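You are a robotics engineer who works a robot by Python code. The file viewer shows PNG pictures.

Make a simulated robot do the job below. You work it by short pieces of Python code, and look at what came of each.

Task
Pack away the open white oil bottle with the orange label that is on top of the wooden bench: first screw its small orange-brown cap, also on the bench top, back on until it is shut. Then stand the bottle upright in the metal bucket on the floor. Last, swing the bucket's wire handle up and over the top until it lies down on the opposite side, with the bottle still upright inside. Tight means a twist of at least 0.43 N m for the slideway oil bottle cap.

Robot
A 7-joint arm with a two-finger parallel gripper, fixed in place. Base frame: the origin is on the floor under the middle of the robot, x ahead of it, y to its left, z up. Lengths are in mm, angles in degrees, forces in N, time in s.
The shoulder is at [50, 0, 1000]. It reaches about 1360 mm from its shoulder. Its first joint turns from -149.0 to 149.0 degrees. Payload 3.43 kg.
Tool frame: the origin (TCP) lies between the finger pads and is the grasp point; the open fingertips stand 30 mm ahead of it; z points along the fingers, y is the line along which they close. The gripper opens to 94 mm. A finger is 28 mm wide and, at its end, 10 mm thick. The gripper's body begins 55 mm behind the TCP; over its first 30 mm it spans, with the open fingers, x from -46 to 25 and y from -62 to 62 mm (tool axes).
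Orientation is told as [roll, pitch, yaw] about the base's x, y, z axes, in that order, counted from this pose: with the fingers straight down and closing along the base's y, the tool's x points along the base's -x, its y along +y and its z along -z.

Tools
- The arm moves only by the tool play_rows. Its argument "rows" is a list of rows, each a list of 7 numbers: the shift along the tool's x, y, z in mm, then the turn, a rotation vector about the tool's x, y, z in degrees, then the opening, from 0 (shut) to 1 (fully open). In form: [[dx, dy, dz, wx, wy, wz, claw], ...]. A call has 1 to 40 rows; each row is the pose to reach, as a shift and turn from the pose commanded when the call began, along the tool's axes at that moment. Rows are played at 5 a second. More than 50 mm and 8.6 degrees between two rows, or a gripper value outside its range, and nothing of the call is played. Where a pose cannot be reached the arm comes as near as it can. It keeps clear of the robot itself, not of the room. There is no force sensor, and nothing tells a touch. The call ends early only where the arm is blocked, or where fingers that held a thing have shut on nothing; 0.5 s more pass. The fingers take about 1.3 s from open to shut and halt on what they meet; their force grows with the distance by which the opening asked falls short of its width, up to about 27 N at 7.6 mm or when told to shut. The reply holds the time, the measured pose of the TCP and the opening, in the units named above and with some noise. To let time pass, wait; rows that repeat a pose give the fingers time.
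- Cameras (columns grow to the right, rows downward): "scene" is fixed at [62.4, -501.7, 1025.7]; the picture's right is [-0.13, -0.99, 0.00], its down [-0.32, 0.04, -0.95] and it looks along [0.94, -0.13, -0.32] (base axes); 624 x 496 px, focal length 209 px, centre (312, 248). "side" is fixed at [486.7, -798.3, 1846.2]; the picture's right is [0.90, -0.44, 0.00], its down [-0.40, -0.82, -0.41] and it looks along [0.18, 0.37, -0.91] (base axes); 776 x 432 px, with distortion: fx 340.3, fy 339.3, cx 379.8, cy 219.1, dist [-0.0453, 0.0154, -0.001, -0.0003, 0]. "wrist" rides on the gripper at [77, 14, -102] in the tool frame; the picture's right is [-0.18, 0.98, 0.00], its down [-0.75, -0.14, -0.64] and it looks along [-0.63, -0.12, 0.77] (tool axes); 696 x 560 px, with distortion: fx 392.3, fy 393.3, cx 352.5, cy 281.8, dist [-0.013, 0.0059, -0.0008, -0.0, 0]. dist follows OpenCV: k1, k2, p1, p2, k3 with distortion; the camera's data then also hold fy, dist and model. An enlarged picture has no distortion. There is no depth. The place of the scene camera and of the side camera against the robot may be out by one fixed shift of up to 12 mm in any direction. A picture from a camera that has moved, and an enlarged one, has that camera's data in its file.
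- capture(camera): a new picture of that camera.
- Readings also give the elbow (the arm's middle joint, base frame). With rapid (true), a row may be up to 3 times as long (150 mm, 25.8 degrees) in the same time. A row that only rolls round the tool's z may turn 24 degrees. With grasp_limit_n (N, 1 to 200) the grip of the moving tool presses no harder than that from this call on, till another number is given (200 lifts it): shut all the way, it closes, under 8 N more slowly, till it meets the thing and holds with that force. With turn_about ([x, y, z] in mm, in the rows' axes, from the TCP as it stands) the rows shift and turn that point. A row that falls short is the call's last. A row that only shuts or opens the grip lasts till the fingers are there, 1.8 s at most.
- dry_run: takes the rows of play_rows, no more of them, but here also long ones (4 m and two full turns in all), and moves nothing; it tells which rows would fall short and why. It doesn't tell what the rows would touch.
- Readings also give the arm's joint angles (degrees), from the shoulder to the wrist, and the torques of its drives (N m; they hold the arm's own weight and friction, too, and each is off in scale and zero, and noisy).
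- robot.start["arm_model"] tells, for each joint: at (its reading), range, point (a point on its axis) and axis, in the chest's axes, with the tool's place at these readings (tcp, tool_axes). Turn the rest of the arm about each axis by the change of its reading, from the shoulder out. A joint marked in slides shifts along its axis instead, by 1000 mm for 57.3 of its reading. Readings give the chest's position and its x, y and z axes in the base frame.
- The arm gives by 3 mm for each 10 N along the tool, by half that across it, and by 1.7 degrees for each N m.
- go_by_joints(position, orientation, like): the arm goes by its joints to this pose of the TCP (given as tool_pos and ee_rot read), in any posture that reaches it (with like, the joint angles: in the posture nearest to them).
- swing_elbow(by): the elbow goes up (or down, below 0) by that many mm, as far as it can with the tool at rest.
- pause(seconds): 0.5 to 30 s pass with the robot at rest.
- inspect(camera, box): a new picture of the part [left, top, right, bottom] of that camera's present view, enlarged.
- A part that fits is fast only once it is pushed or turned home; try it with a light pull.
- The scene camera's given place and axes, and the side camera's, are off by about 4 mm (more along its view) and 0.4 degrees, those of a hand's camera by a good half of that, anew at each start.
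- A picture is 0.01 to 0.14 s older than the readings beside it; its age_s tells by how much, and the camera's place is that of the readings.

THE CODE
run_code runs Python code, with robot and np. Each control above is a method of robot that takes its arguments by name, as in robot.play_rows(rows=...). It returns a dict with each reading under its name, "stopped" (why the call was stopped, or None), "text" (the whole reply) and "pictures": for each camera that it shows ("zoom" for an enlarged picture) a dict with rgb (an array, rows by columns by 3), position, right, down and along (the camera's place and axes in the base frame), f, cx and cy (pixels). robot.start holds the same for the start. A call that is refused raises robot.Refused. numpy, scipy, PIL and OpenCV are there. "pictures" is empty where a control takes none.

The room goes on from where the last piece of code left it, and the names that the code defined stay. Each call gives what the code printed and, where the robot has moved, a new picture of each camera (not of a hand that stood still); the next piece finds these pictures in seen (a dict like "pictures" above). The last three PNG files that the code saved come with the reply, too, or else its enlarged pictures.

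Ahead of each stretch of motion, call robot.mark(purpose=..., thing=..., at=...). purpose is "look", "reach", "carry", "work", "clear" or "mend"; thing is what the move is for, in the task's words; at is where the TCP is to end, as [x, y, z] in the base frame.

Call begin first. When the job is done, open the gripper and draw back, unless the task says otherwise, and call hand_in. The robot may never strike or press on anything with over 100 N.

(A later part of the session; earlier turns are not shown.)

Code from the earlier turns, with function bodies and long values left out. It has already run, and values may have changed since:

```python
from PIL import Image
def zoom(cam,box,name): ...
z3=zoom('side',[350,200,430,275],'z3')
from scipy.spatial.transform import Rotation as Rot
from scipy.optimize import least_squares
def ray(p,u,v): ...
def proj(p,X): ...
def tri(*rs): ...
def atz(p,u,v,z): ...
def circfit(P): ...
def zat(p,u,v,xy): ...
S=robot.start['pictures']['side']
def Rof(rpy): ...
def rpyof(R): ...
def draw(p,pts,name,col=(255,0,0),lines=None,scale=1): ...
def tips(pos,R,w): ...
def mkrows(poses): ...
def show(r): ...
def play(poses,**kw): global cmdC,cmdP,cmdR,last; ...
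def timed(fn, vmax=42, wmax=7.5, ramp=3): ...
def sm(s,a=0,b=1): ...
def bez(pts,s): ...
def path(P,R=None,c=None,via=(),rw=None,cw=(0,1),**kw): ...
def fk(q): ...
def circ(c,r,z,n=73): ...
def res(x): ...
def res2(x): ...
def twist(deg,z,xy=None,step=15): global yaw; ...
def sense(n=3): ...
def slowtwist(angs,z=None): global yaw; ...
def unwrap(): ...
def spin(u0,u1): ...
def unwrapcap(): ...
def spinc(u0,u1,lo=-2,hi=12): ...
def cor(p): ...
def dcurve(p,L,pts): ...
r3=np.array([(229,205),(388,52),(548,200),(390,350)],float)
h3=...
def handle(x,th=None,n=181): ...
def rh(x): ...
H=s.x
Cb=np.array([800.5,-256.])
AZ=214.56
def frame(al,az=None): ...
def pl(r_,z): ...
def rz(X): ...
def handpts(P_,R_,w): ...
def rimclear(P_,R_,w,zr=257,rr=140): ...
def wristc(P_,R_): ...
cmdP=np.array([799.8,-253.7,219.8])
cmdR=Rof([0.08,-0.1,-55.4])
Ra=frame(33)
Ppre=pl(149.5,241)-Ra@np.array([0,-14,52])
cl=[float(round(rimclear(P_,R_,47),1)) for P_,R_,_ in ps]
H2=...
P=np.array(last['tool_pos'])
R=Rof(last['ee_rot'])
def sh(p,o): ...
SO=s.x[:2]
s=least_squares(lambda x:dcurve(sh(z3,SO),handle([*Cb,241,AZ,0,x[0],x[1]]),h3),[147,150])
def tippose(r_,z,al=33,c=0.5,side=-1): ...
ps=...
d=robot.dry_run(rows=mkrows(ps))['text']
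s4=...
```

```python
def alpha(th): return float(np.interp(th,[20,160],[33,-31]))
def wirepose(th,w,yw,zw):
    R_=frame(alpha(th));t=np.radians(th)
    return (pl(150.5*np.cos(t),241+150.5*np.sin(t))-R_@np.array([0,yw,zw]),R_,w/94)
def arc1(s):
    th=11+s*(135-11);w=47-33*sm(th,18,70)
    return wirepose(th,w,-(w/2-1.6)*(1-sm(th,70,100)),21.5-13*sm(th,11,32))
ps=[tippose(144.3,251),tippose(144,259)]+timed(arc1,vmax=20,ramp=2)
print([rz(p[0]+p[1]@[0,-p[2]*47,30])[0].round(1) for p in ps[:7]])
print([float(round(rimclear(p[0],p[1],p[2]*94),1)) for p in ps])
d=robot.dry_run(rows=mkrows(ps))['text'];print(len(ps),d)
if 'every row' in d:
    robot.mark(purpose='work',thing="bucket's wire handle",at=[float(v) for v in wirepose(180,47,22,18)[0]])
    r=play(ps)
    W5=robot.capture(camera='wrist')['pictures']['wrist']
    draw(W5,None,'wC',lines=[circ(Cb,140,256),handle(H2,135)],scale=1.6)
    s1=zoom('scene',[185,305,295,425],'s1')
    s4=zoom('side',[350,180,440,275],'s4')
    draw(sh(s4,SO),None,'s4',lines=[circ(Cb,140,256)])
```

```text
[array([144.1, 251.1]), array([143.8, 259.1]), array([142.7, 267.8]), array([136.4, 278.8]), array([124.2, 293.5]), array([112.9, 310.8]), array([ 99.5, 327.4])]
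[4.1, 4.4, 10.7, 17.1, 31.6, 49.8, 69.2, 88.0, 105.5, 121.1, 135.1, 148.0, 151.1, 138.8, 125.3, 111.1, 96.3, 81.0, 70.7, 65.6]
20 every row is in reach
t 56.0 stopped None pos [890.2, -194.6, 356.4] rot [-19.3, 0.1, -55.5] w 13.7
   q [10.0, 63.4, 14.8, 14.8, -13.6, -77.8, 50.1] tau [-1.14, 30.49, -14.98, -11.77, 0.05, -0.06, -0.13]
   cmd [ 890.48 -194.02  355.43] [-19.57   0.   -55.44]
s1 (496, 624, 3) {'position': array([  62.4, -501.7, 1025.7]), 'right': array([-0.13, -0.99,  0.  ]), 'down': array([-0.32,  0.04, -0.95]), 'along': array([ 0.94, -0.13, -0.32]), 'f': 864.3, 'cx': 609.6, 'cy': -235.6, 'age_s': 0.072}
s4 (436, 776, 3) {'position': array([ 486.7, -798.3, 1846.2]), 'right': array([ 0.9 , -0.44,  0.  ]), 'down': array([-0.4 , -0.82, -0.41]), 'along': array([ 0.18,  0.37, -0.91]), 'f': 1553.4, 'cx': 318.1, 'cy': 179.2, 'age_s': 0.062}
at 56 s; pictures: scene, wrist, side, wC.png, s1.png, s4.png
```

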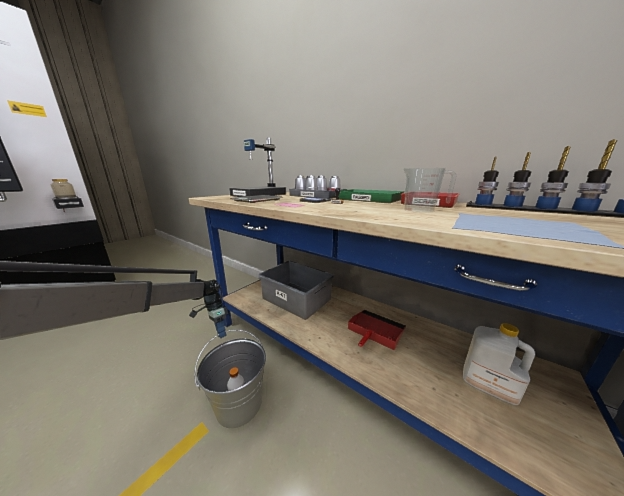

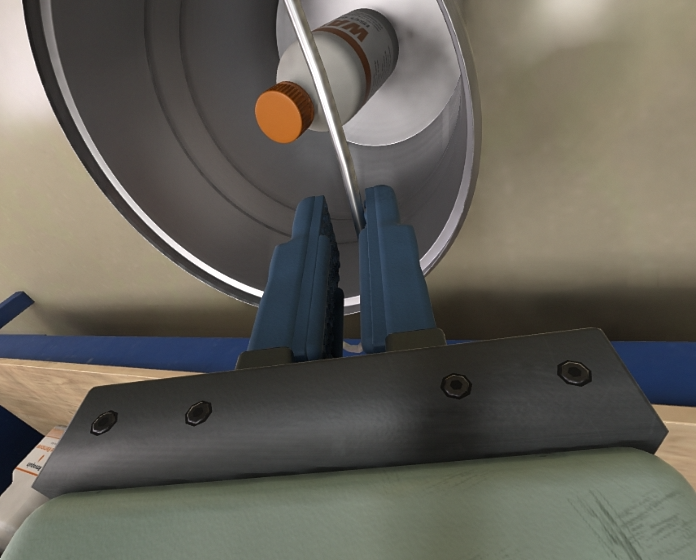

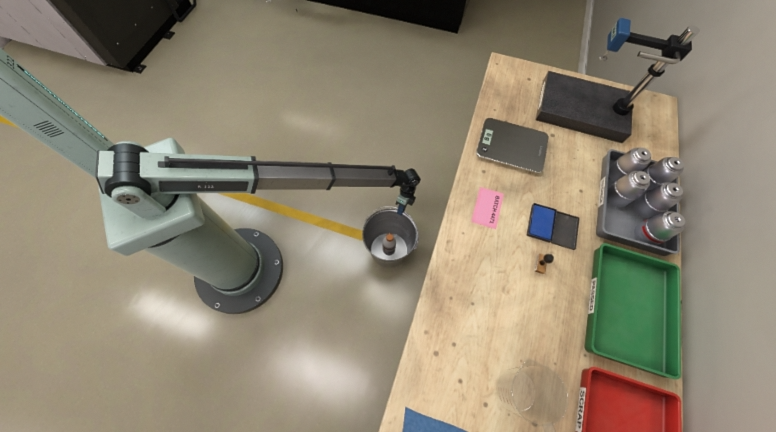

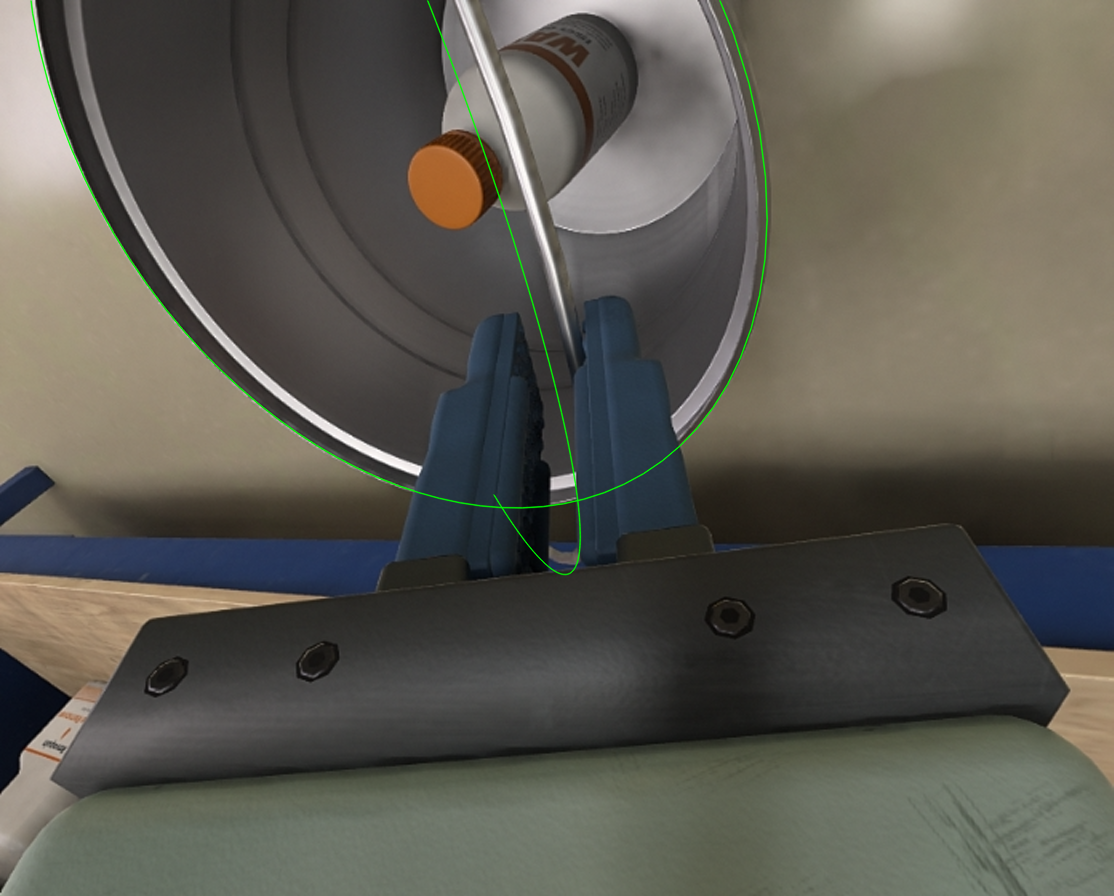

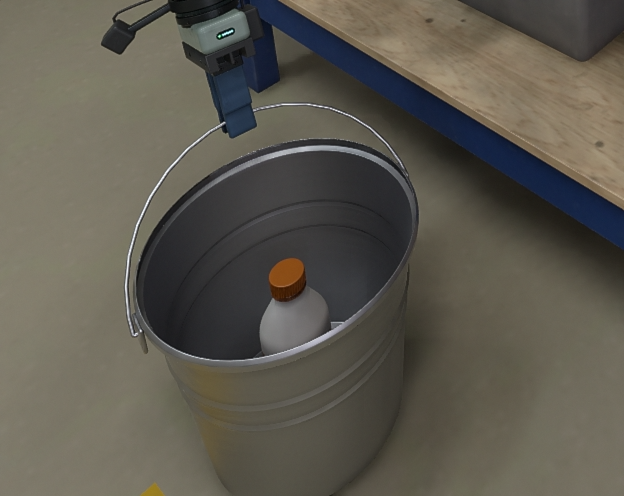

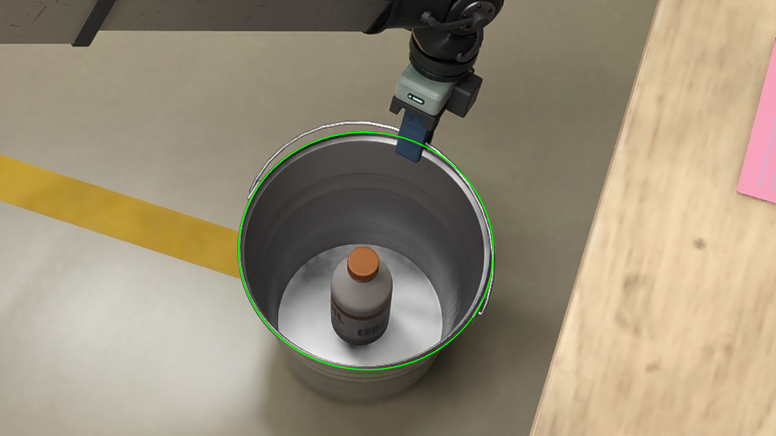

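```python
def wp2(th,w,c,yw,zw):
    p=wirepose(th,w,yw,zw);return (p[0],p[1],c)
ps=[wp2(139,14,0.32,6,9),wp2(143,20,0.5,9,9),wp2(148,30,0.5,14,9),wp2(153,42,0.5,19,10.5),wp2(158,47,0.5,22,14),wp2(162,47,0.5,22,17.5),wp2(166,47,0.5,22,20.5)]
ps+=[tippose(r_,z,-31,0.5,1) for r_,z in [(-144.5,259),(-145,249),(-145,239),(-145.5,231),(-147.5,227)]]
print([rz(p[0]+p[1]@[0,23.7,30])[0].round(1) for p in ps])
print([float(round(rimclear(p[0],p[1],47),1)) for p in ps],[float(round(rimclear(p[0],p[1],14),1)) for p in ps])
d=robot.dry_run(rows=mkrows(ps))['text'];print(len(ps),d)
if 'every row' in d:
    r=play(ps)
    W6=robot.capture(camera='wrist')['pictures']['wrist']
    draw(W6,None,'wC',lines=[circ(Cb,140,256),handle(H2,180)],scale=1.6)
    s1=zoom('scene',[185,305,295,425],'s1')
```

```text
[array([-122.4,  313.7]), array([-125.4,  306.5]), array([-127.3,  297.6]), array([-129.2,  289.9]), array([-133. ,  282.7]), array([-138.2,  275.9]), array([-142.6,  268.4]), array([-144.5,  259. ]), array([-145.,  249.]), array([-145.,  239.]), array([-145.5,  231. ]), array([-147.5,  227. ])]
[53.2, 45.6, 36.4, 28.3, 20.8, 15.3, 11.2, 4.8, 4.8, 4.8, 5.3, 7.3] [60.2, 52.7, 43.9, 36.2, 29.0, 22.4, 14.8, 5.5, 0.0, 0.0, 0.0, 0.0]
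12 every row is in reach
t 58.8 stopped None pos [918.2, -174.4, 264.5] rot [-30.7, 0.1, -55.6] w 46.6
   q [7.0, 59.6, 17.6, 17.6, -19.8, -84.0, 54.9] tau [-1.58, 32.28, -18.54, -13.04, -0.16, -0.25, -0.17]
   cmd [ 917.97 -175.09  264.92] [-31.     0.   -55.44]
s1 (496, 624, 3) {'position': array([  62.4, -501.7, 1025.7]), 'right': array([-0.13, -0.99,  0.  ]), 'down': array([-0.32,  0.04, -0.95]), 'along': array([ 0.94, -0.13, -0.32]), 'f': 864.3, 'cx': 609.6, 'cy': -235.6, 'age_s': 0.058}
at 59 s; pictures: scene, wrist, side, wC.png, s1.png
```

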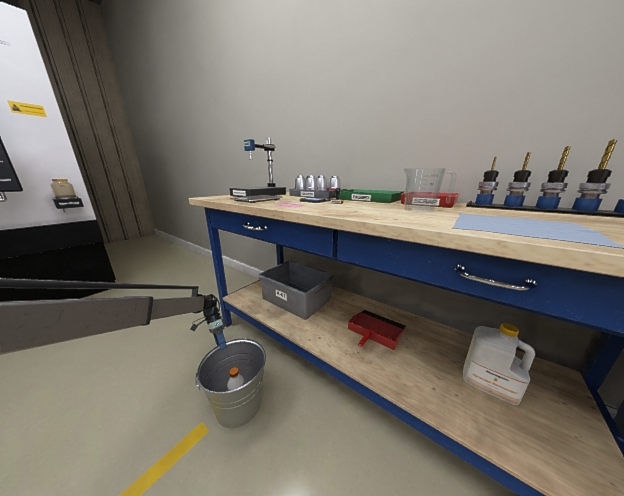

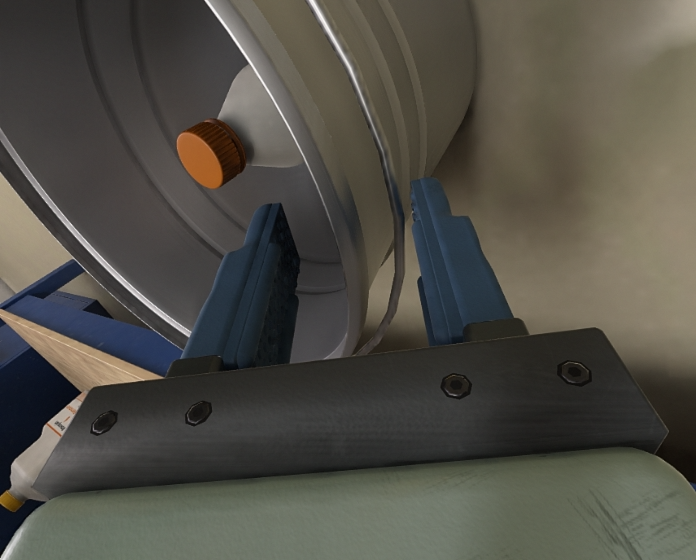

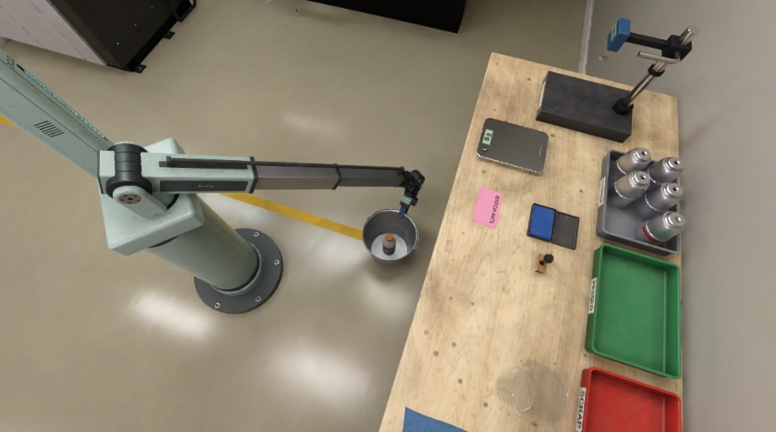

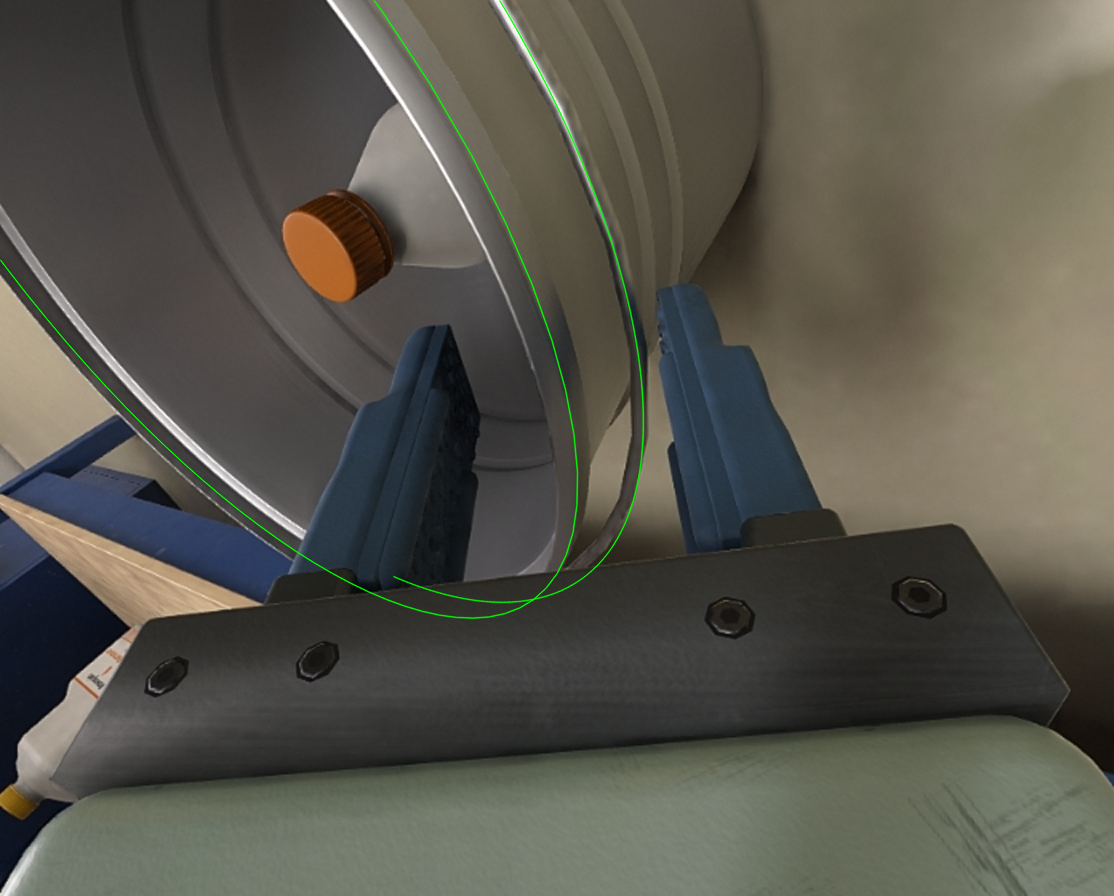

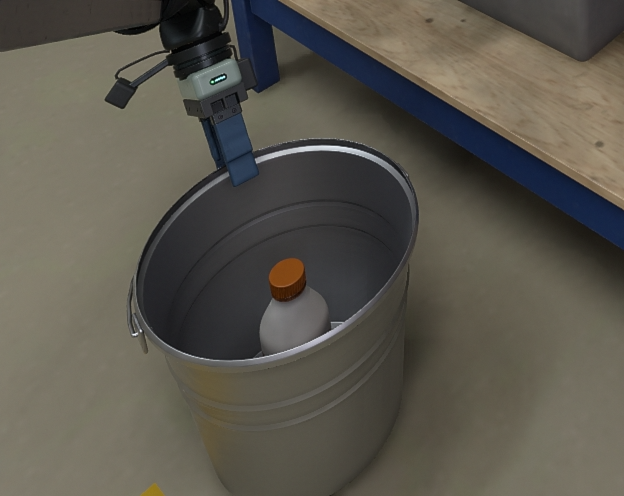

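```python
Pa=cmdP-cmdR[:,2]*42
Pe=np.array([905.,-110,480])
robot.mark(purpose='clear',thing="bucket's wire handle",at=Pe.tolist())
Rs=cmdR.copy();rv=Rot.from_matrix(Rs.T@frame(0)).as_rotvec()
ps=[(cmdP-cmdR[:,2]*k,cmdR,0.5) for k in (7,22,42)]
ps+=[(bez([Pa,Pa-Rs[:,2]*80,Pe],s),Rs@Rot.from_rotvec(rv*sm(s)).as_matrix(),0.5+0.5*sm(s,0.2,0.8)) for s in (0.17,0.36,0.55,0.72,0.86,0.95,1)]
print([float(round(rimclear(p[0],p[1],p[2]*94),1)) for p in ps])
d=robot.dry_run(rows=mkrows(ps))['text'];print(len(ps),d)
if 'every row' in d:
    r=play(ps)
    s1=zoom('scene',[185,325,285,435],'s1')
    s2=zoom('side',[350,200,430,275],'s2')
    a=robot.capture(camera='side')['pictures']['side']['rgb']
    Image.fromarray(np.clip(np.abs(a.astype(int)-S['rgb'].astype(int))*3,0,255).astype(np.uint8)).save('diff.png')
```

```text
[10.9, 15.8, 29.6, 52.4, 81.5, 111.6, 139.3, 164.2, 182.2, 193.0]
10 every row is in reach
Traceback (most recent call last):
  File "code40", line 11, in <module>
    r=play(ps)
  File "code6", line 14, in play
    r=robot.play_rows(rows=mkrows(poses),**kw)
Refused: row 6 steps farther than a row can; nothing moved
at 59 s; pictures: scene, wrist, side
```

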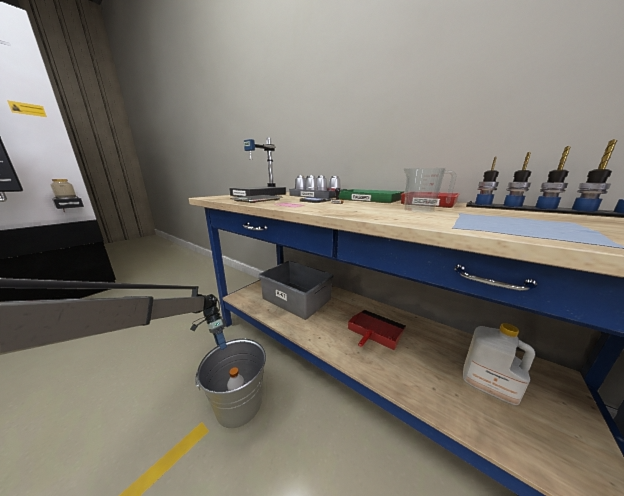

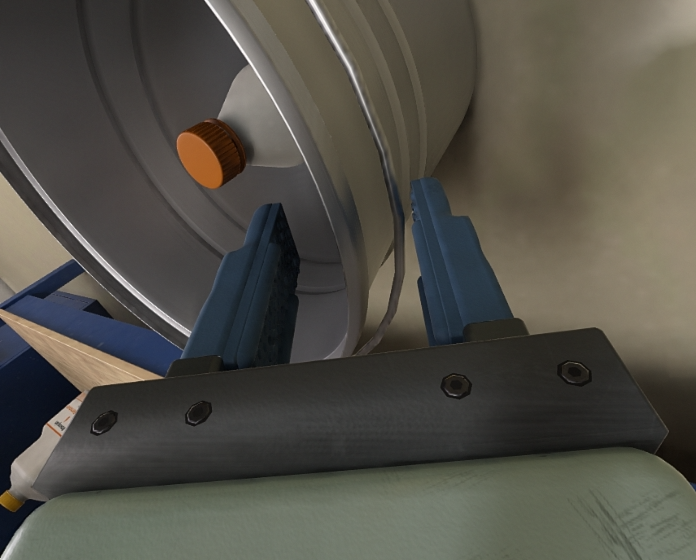

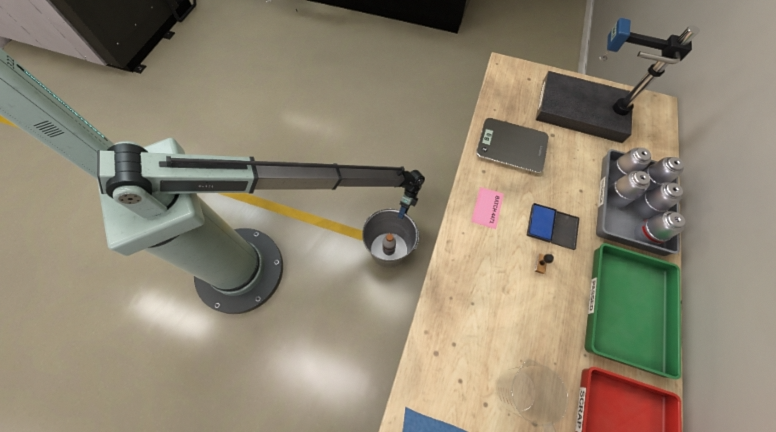

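```python
ps=[(cmdP-cmdR[:,2]*k,cmdR,0.5) for k in (7,22,42)]
ps+=[(bez([Pa,Pa-Rs[:,2]*80,Pe],s),Rs@Rot.from_rotvec(rv*s).as_matrix(),0.5+0.5*sm(s,0.2,0.8)) for s in (0.17,0.36,0.55,0.72,0.86,0.95,1)]
robot.mark(purpose='clear',thing="bucket's wire handle",at=Pe.tolist())
r=play(ps)
s1=zoom('scene',[185,325,285,435],'s1')
s2=zoom('side',[350,200,430,275],'s2')
a=robot.capture(camera='side')['pictures']['side']['rgb']
Image.fromarray(np.clip(np.abs(a.astype(int)-S['rgb'].astype(int))*3,0,255).astype(np.uint8)).save('diff.png')
```

```text
t 61.2 stopped None pos [905.0, -109.3, 480.4] rot [0.1, 0.0, -55.6] w 94.0
   q [7.4, 69.7, 12.0, 12.0, 0.1, -69.5, 48.1] tau [-1.73, 28.34, -11.42, -8.52, 0.21, 0.2, -0.08]
   cmd [ 905. -110.  480.] [  0.     0.   -55.44]
s1 (496, 624, 3) {'position': array([  62.4, -501.7, 1025.7]), 'right': array([-0.13, -0.99,  0.  ]), 'down': array([-0.32,  0.04, -0.95]), 'along': array([ 0.94, -0.13, -0.32]), 'f': 942.9, 'cx': 659.2, 'cy': -347.2, 'age_s': 0.061}
s2 (436, 776, 3) {'position': array([ 486.7, -798.3, 1846.2]), 'right': array([ 0.9 , -0.44,  0.  ]), 'down': array([-0.4 , -0.82, -0.41]), 'along': array([ 0.18,  0.37, -0.91]), 'f': 1967.6, 'cx': 328.5, 'cy': 110.8, 'age_s': 0.051}
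at 61 s; pictures: scene, wrist, side, s1.png, s2.png, diff.png
```

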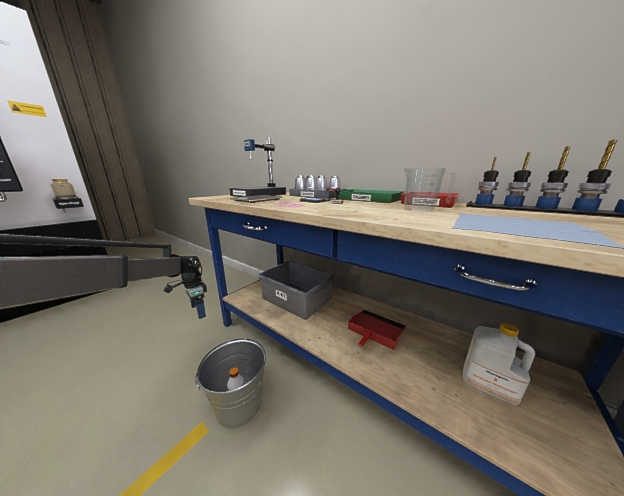

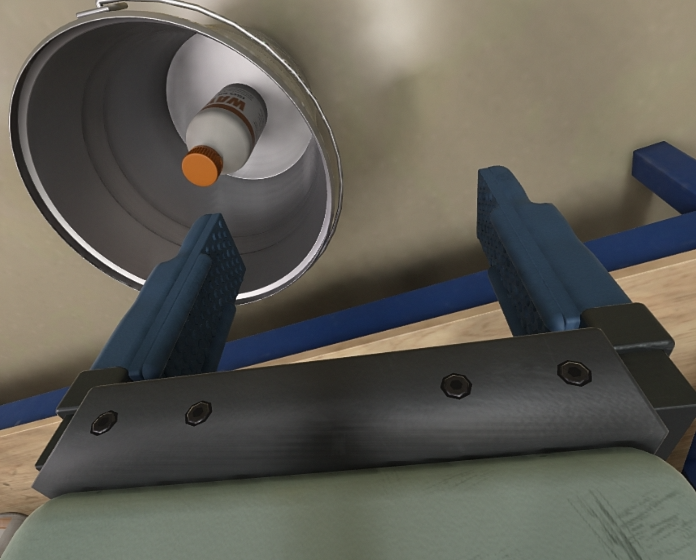

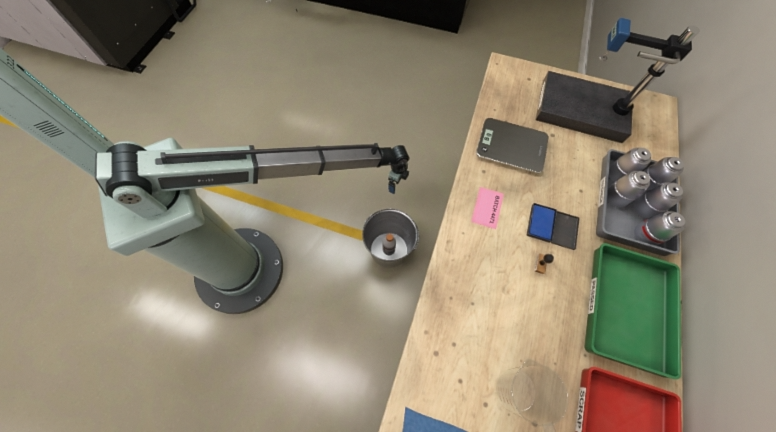

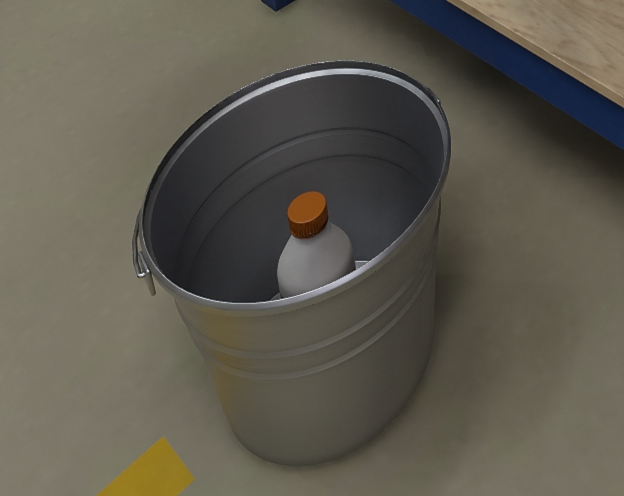

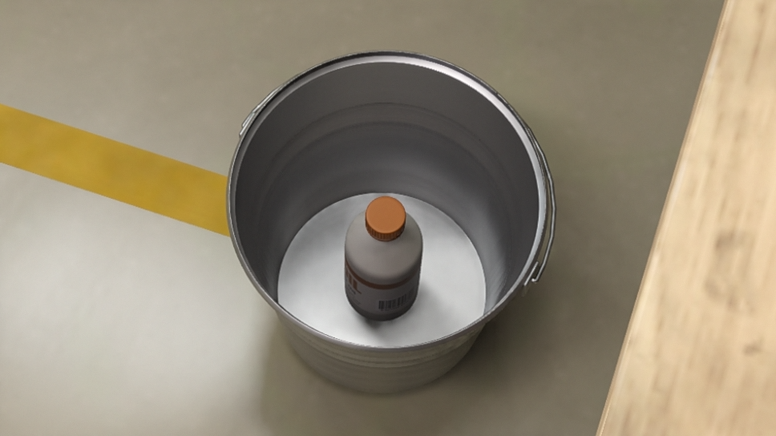

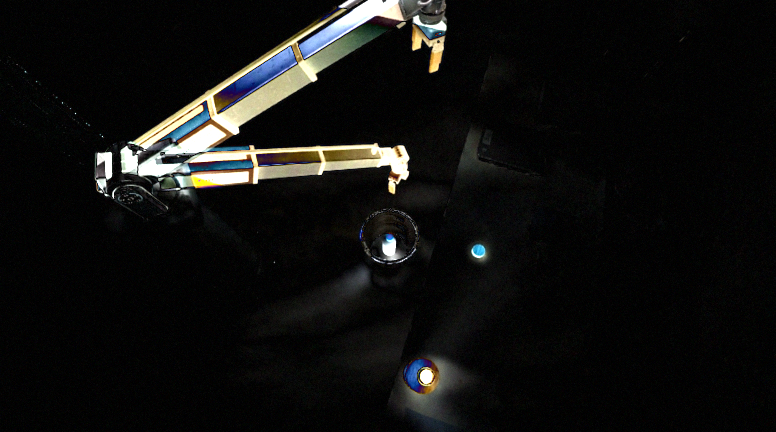

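Request:
hand_in()

```text
Handed in.
```

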